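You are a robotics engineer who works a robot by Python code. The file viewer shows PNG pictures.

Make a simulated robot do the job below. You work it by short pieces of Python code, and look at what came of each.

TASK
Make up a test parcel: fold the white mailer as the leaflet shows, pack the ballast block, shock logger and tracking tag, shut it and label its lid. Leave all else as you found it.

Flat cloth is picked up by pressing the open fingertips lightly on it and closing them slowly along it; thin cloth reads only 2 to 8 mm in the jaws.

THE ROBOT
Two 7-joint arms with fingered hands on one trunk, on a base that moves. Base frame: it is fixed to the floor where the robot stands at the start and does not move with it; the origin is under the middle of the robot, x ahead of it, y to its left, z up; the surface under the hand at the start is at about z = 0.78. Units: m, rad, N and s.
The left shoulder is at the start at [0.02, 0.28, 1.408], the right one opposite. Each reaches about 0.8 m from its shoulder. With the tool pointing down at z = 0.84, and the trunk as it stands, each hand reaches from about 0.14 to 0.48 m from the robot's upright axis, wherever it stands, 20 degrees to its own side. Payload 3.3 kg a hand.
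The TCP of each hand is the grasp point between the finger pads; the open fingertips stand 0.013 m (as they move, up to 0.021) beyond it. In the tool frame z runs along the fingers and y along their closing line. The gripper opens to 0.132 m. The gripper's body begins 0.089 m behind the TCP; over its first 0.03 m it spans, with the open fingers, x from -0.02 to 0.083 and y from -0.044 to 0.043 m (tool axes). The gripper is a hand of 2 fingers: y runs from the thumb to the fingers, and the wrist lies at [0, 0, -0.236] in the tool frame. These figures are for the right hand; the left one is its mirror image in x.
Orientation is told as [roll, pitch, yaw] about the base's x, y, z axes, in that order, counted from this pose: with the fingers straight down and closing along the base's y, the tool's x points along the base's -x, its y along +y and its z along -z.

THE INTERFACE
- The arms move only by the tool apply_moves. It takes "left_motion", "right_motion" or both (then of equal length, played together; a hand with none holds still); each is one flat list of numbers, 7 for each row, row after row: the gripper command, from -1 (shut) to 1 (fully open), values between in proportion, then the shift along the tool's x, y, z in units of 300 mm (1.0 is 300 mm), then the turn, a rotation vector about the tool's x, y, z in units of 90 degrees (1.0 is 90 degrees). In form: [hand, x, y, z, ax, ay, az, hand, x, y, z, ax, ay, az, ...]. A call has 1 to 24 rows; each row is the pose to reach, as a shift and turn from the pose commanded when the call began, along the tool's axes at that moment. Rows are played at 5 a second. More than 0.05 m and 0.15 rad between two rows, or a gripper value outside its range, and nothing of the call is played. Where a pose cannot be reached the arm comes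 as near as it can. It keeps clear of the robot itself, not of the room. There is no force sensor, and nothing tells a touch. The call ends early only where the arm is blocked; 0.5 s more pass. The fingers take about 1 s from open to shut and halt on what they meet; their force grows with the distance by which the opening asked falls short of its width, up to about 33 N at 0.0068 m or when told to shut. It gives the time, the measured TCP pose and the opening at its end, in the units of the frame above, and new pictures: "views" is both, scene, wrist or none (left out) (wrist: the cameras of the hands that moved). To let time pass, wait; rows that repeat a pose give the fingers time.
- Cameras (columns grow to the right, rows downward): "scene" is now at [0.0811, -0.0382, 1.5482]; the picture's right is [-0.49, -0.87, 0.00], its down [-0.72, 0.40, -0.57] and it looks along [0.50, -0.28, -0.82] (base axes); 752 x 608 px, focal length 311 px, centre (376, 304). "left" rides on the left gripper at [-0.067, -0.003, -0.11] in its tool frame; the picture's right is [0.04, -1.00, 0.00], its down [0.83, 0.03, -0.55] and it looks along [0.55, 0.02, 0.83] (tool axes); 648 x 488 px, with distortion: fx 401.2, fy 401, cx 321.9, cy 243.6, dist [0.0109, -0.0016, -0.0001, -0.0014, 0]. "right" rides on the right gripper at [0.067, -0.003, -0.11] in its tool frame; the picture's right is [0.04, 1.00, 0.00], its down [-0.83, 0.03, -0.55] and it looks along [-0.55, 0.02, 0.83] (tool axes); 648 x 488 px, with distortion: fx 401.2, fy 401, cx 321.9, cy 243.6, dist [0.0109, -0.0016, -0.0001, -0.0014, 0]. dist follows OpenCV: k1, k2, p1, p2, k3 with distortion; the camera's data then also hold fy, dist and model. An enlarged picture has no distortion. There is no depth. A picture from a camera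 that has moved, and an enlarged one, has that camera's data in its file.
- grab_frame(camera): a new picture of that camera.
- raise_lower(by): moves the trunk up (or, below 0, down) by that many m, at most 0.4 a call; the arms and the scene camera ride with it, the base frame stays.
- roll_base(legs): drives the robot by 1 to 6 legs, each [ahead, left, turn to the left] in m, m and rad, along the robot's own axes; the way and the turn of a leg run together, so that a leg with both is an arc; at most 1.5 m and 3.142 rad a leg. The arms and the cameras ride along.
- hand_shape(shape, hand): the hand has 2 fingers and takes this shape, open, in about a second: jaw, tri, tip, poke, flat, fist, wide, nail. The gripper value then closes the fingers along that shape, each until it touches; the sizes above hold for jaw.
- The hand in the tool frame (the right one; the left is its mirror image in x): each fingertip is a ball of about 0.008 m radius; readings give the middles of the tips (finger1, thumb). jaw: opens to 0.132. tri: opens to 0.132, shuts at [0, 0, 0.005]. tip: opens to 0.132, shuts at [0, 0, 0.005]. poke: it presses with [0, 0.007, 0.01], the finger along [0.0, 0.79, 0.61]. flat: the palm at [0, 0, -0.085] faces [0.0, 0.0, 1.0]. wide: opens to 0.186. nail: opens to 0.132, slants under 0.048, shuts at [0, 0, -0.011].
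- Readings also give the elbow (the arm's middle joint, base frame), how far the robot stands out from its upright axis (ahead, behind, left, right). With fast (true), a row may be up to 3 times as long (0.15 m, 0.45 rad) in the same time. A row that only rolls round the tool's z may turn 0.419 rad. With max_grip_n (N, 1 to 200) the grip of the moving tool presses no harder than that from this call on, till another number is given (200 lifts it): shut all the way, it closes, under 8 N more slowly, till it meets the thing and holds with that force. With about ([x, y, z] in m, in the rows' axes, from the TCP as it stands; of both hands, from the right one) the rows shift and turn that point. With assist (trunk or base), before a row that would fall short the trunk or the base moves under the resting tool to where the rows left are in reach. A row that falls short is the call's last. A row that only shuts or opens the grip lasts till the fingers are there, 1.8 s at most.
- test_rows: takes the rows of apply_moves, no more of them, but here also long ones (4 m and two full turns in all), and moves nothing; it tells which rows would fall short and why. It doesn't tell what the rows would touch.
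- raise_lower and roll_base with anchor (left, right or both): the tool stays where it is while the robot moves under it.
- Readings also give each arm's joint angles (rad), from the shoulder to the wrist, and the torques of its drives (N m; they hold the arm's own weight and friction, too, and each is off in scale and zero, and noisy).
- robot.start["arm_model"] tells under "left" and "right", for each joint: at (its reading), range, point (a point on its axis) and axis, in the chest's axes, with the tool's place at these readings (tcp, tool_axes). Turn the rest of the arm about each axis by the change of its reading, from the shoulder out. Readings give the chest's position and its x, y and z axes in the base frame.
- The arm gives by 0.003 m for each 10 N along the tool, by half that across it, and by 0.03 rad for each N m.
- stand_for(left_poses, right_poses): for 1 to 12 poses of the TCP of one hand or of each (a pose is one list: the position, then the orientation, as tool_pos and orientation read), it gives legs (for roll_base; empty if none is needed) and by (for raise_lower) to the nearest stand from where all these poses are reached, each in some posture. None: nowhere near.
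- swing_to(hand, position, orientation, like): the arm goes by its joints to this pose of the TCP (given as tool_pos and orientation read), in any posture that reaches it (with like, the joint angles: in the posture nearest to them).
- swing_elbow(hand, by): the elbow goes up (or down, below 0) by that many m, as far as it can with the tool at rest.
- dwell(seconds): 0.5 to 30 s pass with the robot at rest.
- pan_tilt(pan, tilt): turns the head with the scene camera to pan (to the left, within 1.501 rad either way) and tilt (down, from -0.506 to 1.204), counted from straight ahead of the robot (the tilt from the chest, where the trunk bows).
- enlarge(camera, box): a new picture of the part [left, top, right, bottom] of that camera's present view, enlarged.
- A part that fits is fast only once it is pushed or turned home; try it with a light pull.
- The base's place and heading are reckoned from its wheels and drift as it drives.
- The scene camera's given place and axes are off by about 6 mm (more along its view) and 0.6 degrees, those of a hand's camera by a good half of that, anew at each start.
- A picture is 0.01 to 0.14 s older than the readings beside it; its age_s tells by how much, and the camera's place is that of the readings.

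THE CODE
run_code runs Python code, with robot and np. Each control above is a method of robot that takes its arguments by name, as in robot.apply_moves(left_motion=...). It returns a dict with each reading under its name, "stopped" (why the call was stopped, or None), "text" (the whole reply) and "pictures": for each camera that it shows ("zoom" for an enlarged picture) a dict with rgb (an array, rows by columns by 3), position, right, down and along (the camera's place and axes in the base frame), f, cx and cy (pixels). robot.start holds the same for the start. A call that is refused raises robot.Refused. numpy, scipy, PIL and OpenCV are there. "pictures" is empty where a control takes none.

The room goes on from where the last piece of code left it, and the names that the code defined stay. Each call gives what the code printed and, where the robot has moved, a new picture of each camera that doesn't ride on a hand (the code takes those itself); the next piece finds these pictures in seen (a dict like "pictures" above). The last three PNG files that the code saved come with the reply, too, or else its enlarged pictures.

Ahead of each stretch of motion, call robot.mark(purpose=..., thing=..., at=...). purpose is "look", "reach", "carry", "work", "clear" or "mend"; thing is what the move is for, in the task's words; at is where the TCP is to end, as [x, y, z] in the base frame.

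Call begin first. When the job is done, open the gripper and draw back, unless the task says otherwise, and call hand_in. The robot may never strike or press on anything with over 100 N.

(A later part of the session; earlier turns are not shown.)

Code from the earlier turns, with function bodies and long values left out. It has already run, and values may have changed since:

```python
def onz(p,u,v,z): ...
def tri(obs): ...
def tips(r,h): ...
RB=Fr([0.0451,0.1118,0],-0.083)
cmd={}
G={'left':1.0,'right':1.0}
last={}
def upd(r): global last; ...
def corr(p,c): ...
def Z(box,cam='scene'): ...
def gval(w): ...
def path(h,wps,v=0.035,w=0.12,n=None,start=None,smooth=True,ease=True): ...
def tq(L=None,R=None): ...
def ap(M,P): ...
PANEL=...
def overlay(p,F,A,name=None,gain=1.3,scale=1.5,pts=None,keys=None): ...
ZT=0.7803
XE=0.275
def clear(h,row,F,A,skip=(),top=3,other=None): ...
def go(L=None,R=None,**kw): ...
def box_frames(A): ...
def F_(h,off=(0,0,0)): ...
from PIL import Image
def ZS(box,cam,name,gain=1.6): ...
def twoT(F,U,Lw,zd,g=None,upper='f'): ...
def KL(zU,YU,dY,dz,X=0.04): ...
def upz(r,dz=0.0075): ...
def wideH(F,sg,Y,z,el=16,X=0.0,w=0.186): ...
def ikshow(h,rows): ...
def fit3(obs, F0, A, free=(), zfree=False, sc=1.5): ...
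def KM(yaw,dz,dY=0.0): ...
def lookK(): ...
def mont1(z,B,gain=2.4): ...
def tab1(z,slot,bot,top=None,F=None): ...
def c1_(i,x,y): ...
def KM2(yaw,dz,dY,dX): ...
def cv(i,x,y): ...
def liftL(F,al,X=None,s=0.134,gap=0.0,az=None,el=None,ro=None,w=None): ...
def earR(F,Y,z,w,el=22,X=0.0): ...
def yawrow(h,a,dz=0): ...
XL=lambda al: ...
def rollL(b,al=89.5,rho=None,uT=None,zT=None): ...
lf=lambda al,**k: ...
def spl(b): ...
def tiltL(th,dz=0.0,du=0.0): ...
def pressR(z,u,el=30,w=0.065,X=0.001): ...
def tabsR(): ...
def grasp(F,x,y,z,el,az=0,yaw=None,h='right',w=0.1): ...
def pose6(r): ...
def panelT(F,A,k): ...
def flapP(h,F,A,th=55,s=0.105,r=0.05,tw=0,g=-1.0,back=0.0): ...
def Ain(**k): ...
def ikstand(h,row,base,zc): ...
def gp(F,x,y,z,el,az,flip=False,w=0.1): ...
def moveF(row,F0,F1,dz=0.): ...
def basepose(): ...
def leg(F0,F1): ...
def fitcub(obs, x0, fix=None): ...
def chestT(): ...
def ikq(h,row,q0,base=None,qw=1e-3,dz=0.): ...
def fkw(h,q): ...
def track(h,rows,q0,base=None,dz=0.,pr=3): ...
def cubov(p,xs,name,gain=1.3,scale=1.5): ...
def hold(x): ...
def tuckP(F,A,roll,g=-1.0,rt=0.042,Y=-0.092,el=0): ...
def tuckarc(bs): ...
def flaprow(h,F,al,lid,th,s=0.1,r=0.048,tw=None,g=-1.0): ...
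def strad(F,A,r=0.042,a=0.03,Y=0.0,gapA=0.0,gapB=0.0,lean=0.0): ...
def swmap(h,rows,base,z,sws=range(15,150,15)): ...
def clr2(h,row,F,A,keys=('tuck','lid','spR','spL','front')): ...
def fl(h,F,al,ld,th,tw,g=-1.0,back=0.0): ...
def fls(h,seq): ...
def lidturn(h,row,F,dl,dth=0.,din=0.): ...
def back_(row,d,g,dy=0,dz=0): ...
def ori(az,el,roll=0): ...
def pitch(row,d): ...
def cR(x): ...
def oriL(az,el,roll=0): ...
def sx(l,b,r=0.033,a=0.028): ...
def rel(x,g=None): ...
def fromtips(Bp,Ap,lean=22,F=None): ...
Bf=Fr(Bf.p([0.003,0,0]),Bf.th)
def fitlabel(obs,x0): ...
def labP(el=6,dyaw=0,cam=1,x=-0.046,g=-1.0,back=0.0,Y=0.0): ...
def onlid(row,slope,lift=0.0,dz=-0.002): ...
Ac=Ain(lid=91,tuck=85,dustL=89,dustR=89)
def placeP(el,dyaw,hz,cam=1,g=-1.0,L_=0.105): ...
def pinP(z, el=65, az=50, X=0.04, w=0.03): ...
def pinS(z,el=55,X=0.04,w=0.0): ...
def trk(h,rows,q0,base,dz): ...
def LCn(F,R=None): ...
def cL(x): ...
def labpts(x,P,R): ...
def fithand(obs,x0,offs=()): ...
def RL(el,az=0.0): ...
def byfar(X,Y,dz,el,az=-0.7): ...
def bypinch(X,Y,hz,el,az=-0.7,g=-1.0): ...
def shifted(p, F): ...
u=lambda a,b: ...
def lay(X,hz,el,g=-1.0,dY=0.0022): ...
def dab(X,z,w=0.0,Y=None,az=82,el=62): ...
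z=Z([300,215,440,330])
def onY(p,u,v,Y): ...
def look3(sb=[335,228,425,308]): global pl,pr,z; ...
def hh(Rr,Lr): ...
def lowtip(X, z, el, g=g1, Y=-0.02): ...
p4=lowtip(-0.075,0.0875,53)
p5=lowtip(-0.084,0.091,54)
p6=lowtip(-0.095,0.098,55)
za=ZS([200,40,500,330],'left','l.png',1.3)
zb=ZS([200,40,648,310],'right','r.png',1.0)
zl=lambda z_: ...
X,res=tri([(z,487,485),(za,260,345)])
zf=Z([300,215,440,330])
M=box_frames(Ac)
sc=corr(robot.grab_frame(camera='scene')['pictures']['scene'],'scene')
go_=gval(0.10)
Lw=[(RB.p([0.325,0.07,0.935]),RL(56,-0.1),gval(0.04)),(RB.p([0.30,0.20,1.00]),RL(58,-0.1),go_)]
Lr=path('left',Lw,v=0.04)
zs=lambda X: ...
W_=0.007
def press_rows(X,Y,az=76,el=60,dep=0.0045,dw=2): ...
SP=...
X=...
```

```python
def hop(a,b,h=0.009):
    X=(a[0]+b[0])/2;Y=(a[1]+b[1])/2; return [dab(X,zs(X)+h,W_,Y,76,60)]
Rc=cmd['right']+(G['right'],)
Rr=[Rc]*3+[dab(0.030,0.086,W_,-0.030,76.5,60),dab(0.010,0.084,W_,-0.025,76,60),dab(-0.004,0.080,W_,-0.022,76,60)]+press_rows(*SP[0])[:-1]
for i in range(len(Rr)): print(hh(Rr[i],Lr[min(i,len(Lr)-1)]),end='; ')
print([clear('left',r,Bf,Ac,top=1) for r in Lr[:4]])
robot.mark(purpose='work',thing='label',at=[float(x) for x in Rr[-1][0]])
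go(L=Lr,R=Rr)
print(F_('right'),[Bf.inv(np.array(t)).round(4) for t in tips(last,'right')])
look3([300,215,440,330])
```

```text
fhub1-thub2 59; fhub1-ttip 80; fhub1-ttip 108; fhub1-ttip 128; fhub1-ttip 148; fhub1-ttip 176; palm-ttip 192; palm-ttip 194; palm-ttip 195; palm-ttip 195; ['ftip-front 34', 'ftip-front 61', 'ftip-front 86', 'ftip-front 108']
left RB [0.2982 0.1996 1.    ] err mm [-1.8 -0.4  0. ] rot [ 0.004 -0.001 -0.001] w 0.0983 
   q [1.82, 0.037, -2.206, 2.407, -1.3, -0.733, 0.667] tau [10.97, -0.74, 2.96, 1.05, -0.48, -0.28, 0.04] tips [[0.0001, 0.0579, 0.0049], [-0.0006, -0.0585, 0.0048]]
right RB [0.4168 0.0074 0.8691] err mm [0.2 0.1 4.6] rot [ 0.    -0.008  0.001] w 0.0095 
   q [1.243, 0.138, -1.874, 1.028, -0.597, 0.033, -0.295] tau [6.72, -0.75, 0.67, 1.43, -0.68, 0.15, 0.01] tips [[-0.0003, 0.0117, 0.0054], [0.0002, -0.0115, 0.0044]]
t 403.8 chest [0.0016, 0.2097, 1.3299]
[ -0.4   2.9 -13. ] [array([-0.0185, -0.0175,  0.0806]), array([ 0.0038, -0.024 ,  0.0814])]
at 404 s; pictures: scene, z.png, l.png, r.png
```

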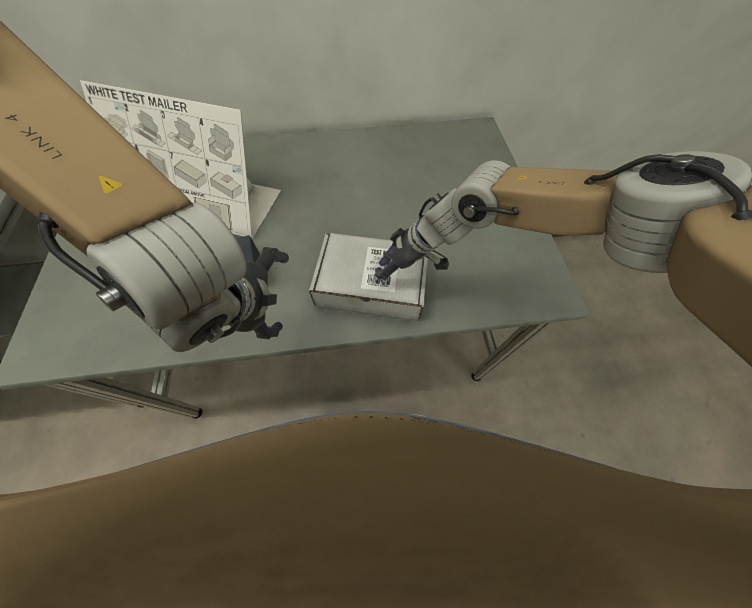

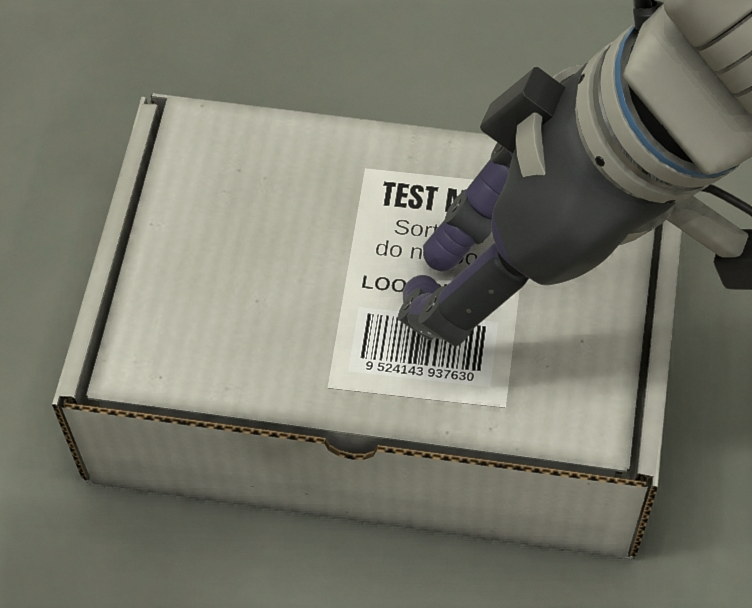

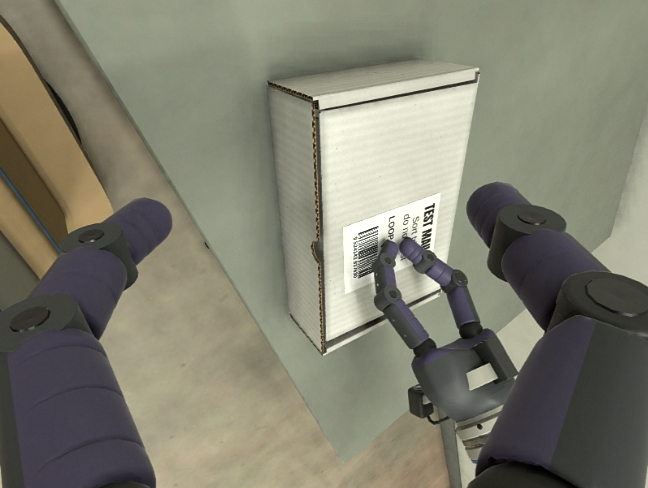

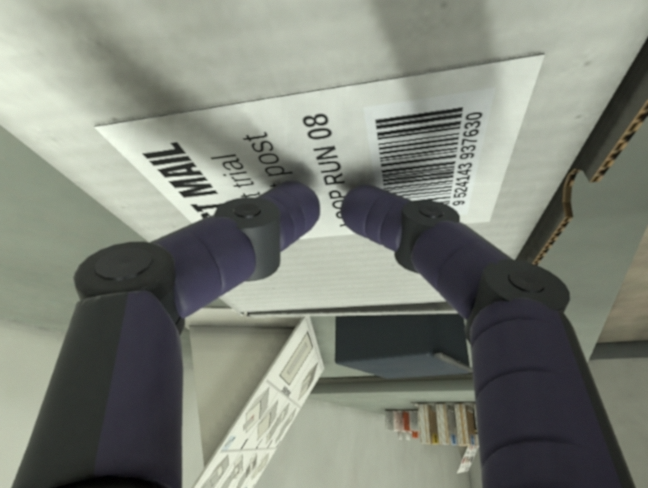

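```python
def seq(i0,i1):
    rows=[]
    for i in range(i0,i1):
        a,b=SP[i-1],SP[i]
        rows+=[dab(a[0],zs(a[0])+0.005,W_,a[1],76,60)]+hop(a,b)+press_rows(*b)[:-1]
    return rows
Rr=seq(1,5); print(len(Rr))
robot.mark(purpose='work',thing='label',at=[float(x) for x in Rr[-1][0]])
go(R=Rr)
print(F_('right'),[Bf.inv(np.array(t)).round(4) for t in tips(last,'right')])
look3([300,215,440,330]); za=ZS([320,170,470,320],'left','l.png',1.2)
```

```text
24
right RB [ 0.4475 -0.03    0.8692] err mm [ 2.3 -0.2  3.4] rot [ 0.002 -0.006 -0.001] w 0.0074 
   q [1.248, 0.124, -1.873, 0.822, -0.616, 0.197, -0.4] tau [7.69, -0.47, 0.7, 0.37, -0.55, -0.09, -0.02] tips [[0.0, 0.0108, 0.0054], [0.0003, -0.0101, 0.0031]]
t 408.9 chest [0.0015, 0.2098, 1.3299]
[  0.2   2.1 -11.7] [array([ 0.0219, -0.0456,  0.0806]), array([ 0.0419, -0.0521,  0.0825])]
at 409 s; pictures: scene, z.png, r.png, l.png
```

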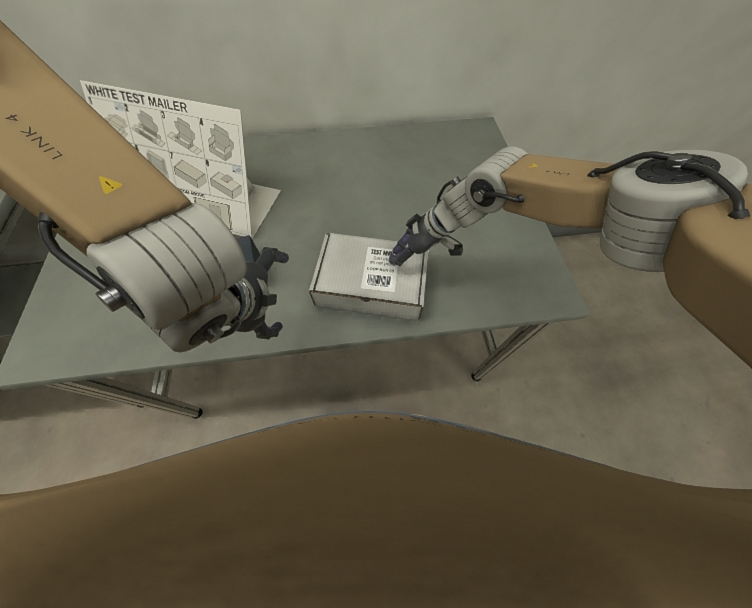

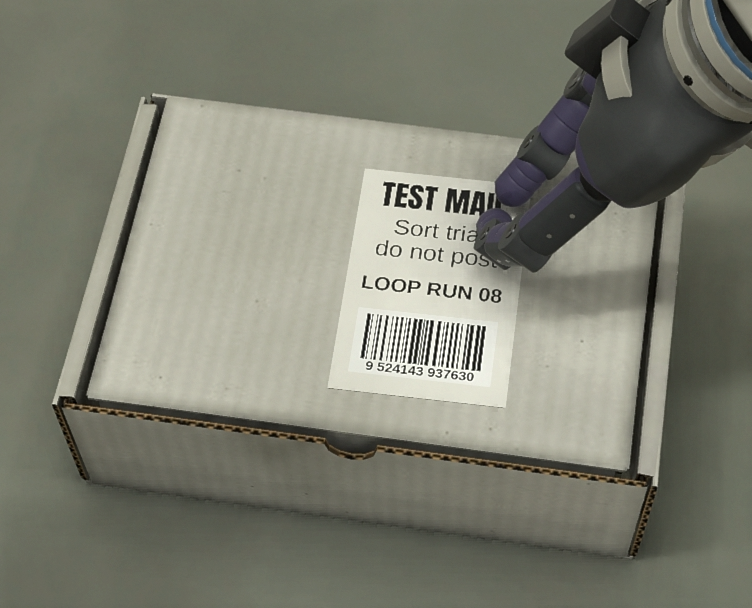

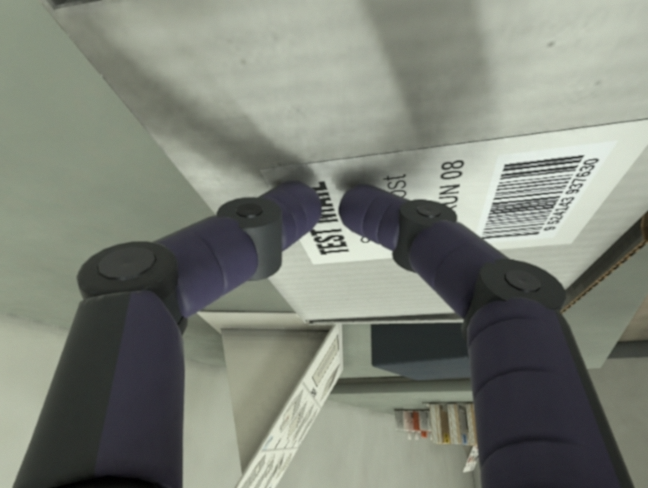

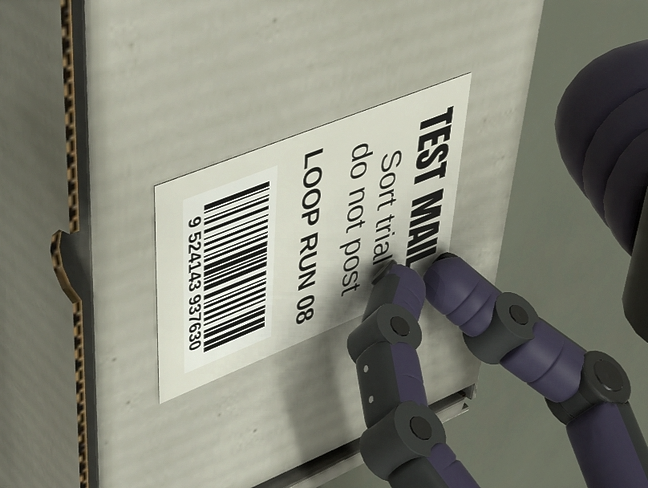

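```python
Rr=seq(5,9); print(len(Rr))
robot.mark(purpose='work',thing='label',at=[float(x) for x in Rr[-1][0]])
go(R=Rr)
print(F_('right'),[Bf.inv(np.array(t)).round(4) for t in tips(last,'right')])
look3([300,215,440,330]); za=ZS([320,170,470,320],'left','l.png',1.2)
```

```text
24
right RB [0.3862 0.044  0.8669] err mm [-1.9 -0.4  3.7] rot [-0.    -0.007 -0.004] w 0.0075 
   q [1.18, 0.126, -1.772, 1.148, -0.656, -0.14, -0.283] tau [6.69, -0.93, 0.94, 1.54, -0.55, 0.13, 0.0] tips [[0.0004, 0.0117, 0.005], [0.0002, -0.0115, 0.004]]
t 414.2 chest [0.0012, 0.2098, 1.3299]
[ -0.1   3.1 -12.7] [array([-0.0581,  0.0087,  0.0784]), array([-0.0357,  0.0027,  0.0795])]
at 414 s; pictures: scene, z.png, r.png, l.png
```

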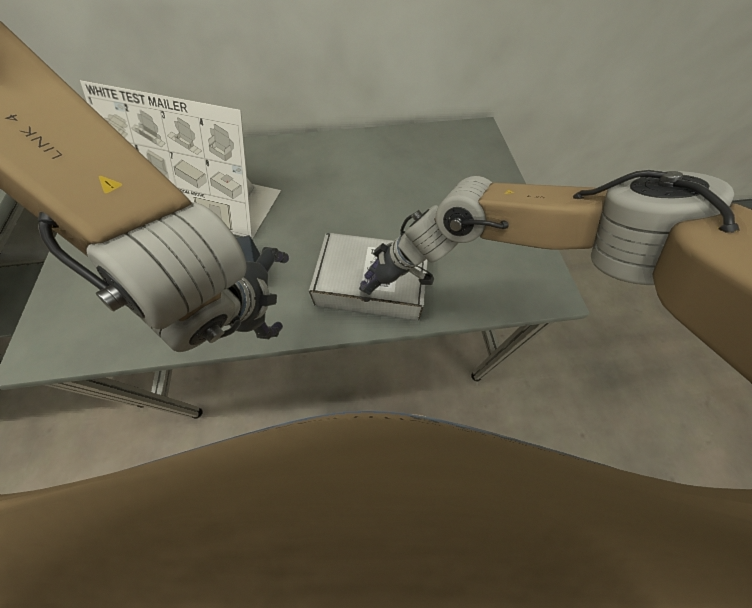

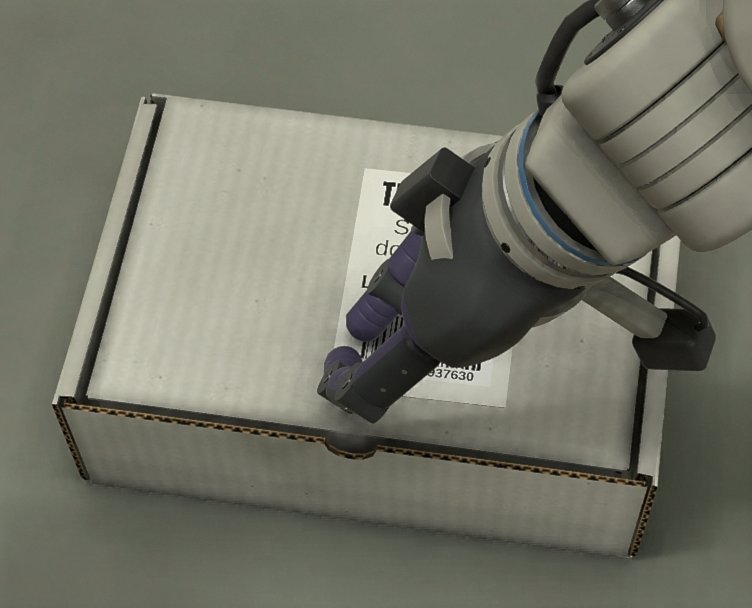

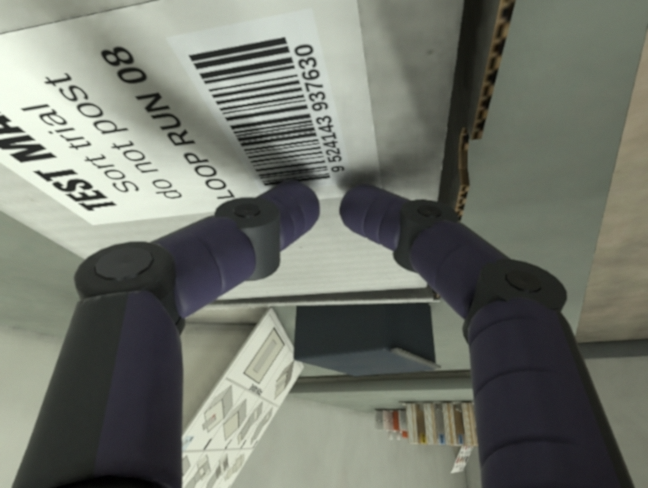

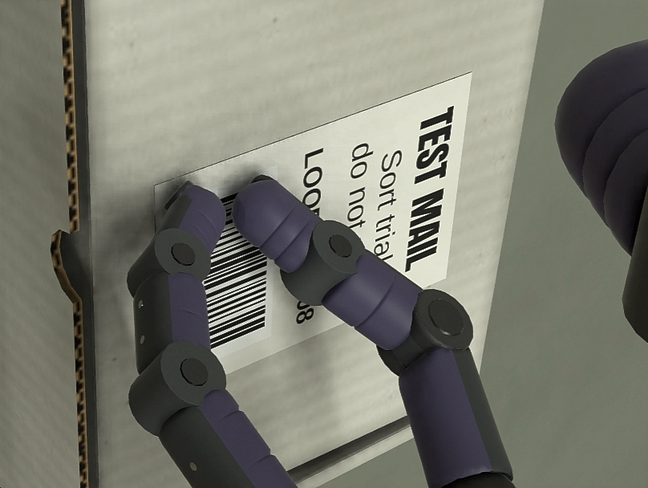

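```python
a=dab(-0.044,0.085,W_,0.0055,76,60); b=dab(-0.046,0.125,0.04,-0.035,76,60)
c=(RB.p([0.34,-0.15,1.00]),dab(0,0,0,0,70,58)[1],gval(0.10))
Rr=[dab(-0.044,0.076,W_,0.0065,76,60)]+path('right',[a,b,c],v=0.04,start=dab(-0.044,0.076,W_,0.0065,76,60))
print(len(Rr),tq(None,Rr)); print([clear('right',r,Bf,Ac,top=1) for r in Rr[:5]])
robot.mark(purpose='clear',thing='test parcel',at=[float(x) for x in c[0]])
go(R=Rr)
look3([300,215,440,330])
```

```text
9 every row is in reach
['ttip-lid 5', 'ttip-lid 21', 'ttip-lid 44', 'ttip-lid 63', 'ttip-lid 79']
right RB [ 0.3379 -0.1518  0.9991] err mm [-2.1 -1.8 -0.9] rot [ 0.001 -0.003 -0.003] w 0.0988 
   q [1.396, 0.89, -1.623, 1.894, -0.86, -0.098, -0.166] tau [8.47, 0.67, 3.72, 1.09, 0.66, 0.07, -0.07] tips [[0.0002, 0.0585, 0.0041], [-0.0002, -0.0585, 0.005]]
t 416.7 chest [0.0003, 0.2097, 1.3318]
at 417 s; pictures: scene, z.png, l.png, r.png
```

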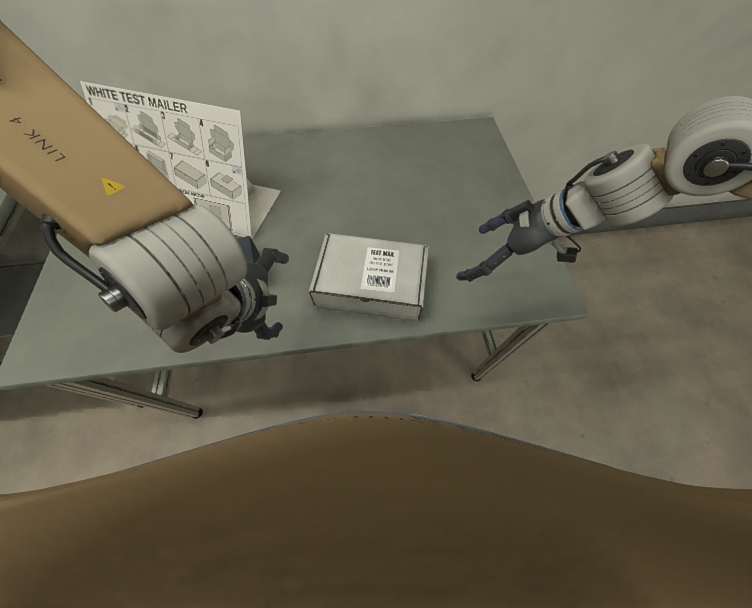

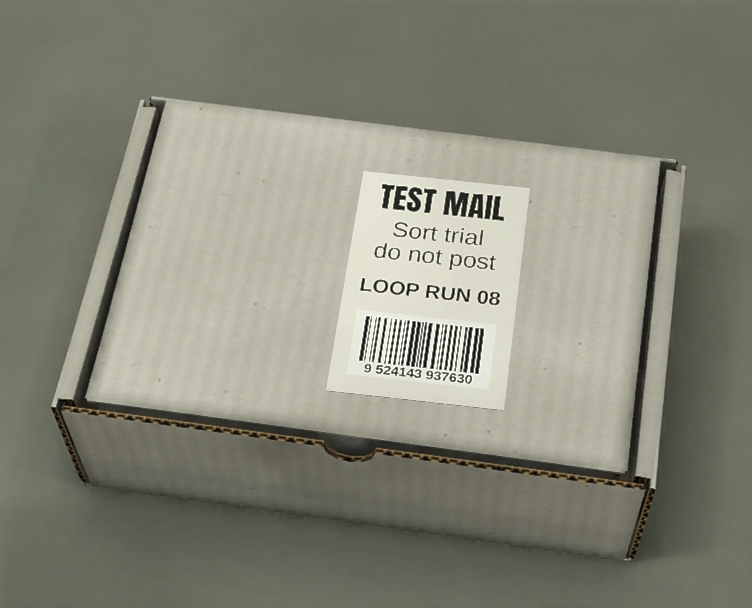

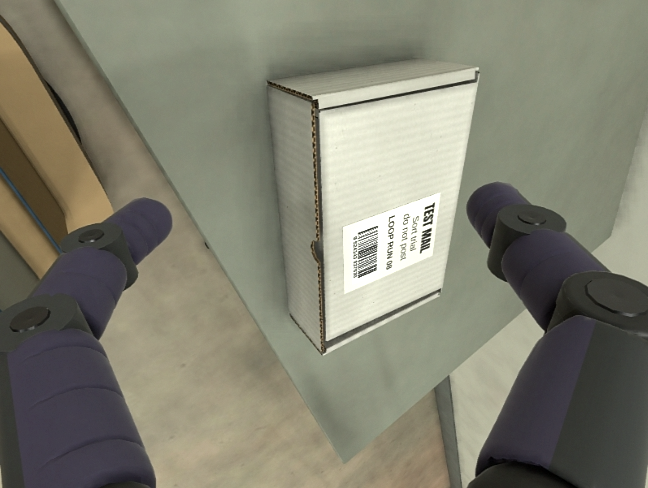

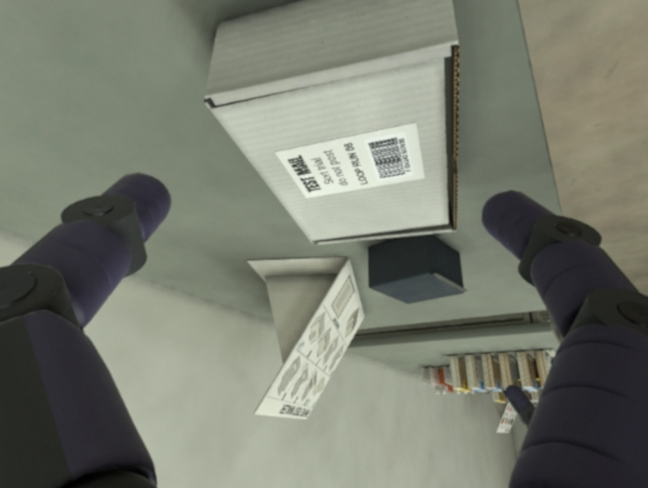

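```python
import cv2
z_before=z
upd(robot.dwell(seconds=2))
zf=Z([300,215,440,330]); print('change',np.abs(zf['rgb'].astype(float)-z_before['rgb']).mean())
zt=Bf.p([0,0,0.072])[2]
lid=np.array([Bf.inv(onz(zf,*uv,zt))[:2] for uv in[(166,99),(661,158),(626,472),(88,400)]])
lab=np.array([Bf.inv(onz(zf,*uv,zt))[:2] for uv in[(364,171),(530,188),(503,410),(327,390)]])
def ax(q): v=(q[0]-q[1])+(q[3]-q[2]); return np.degrees(np.arctan2(-v[0],v[1]))
print('lid',lid.round(4).tolist(),'label',lab.round(4).tolist()); print('offset',(lab.mean(0)-lid.mean(0)).round(4),'yaw',ax(lid).round(1),ax(lab).round(1))
Image.fromarray(np.clip(zf['rgb']*1.3,0,255).astype('uint8')).save('z.png')
za=ZS([255,50,495,365],'left','l.png',1.1); zb=ZS([190,0,480,260],'right','r.png',1.1)
```

```text
change 1.5921293218085106
lid [[0.081, 0.1136], [0.0763, -0.118], [-0.0872, -0.1133], [-0.0823, 0.1145]] label [[0.0515, 0.0158], [0.0517, -0.0601], [-0.0646, -0.0599], [-0.0645, 0.0151]]
offset [-0.0034 -0.0215] yaw -1.2 0.0
at 419 s; pictures: scene, z.png, l.png, r.png
```

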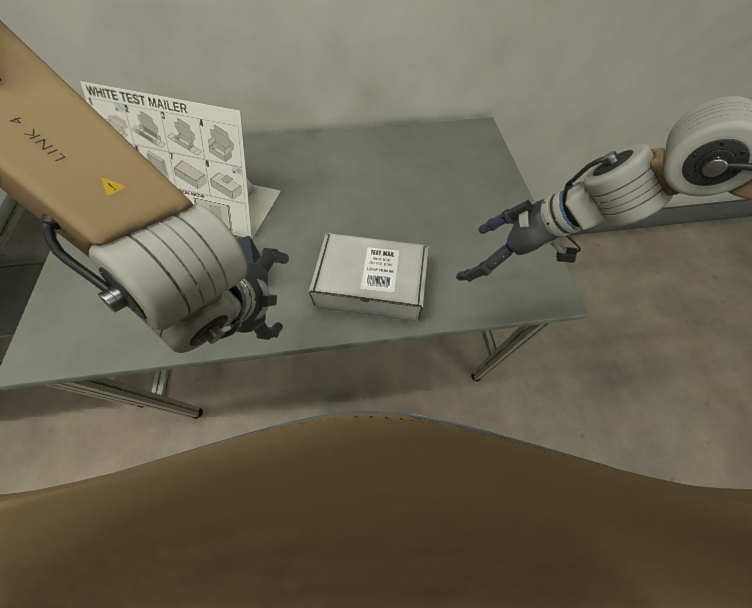

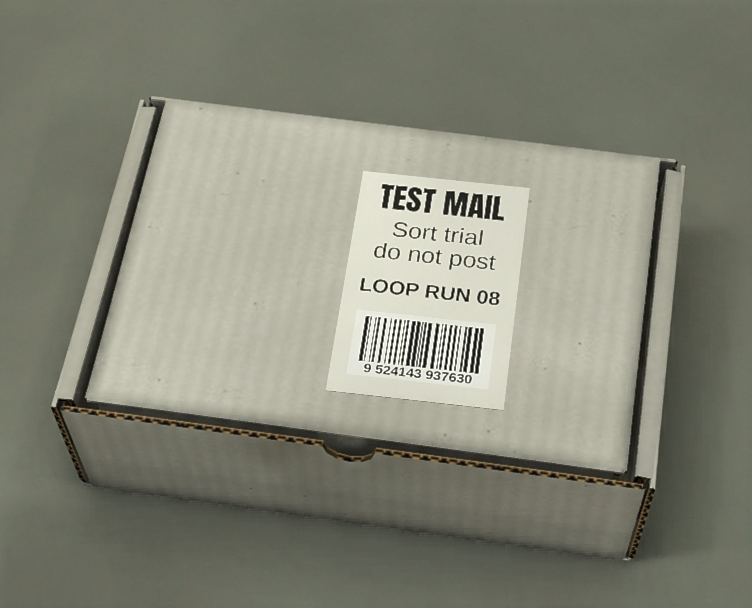

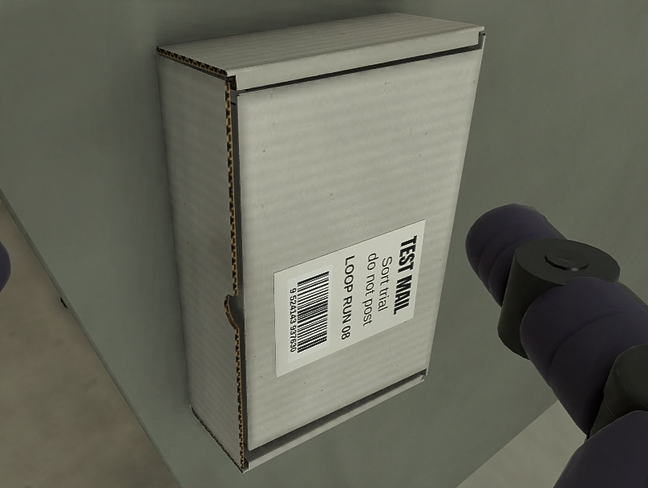

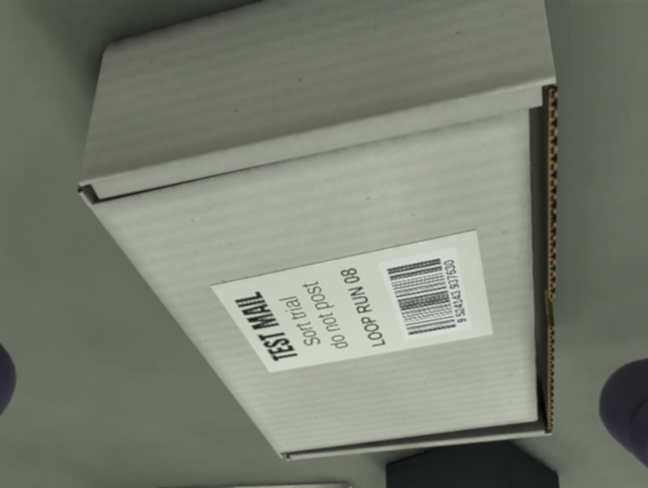

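Request:
hand_in()

```text
Handed in.
```

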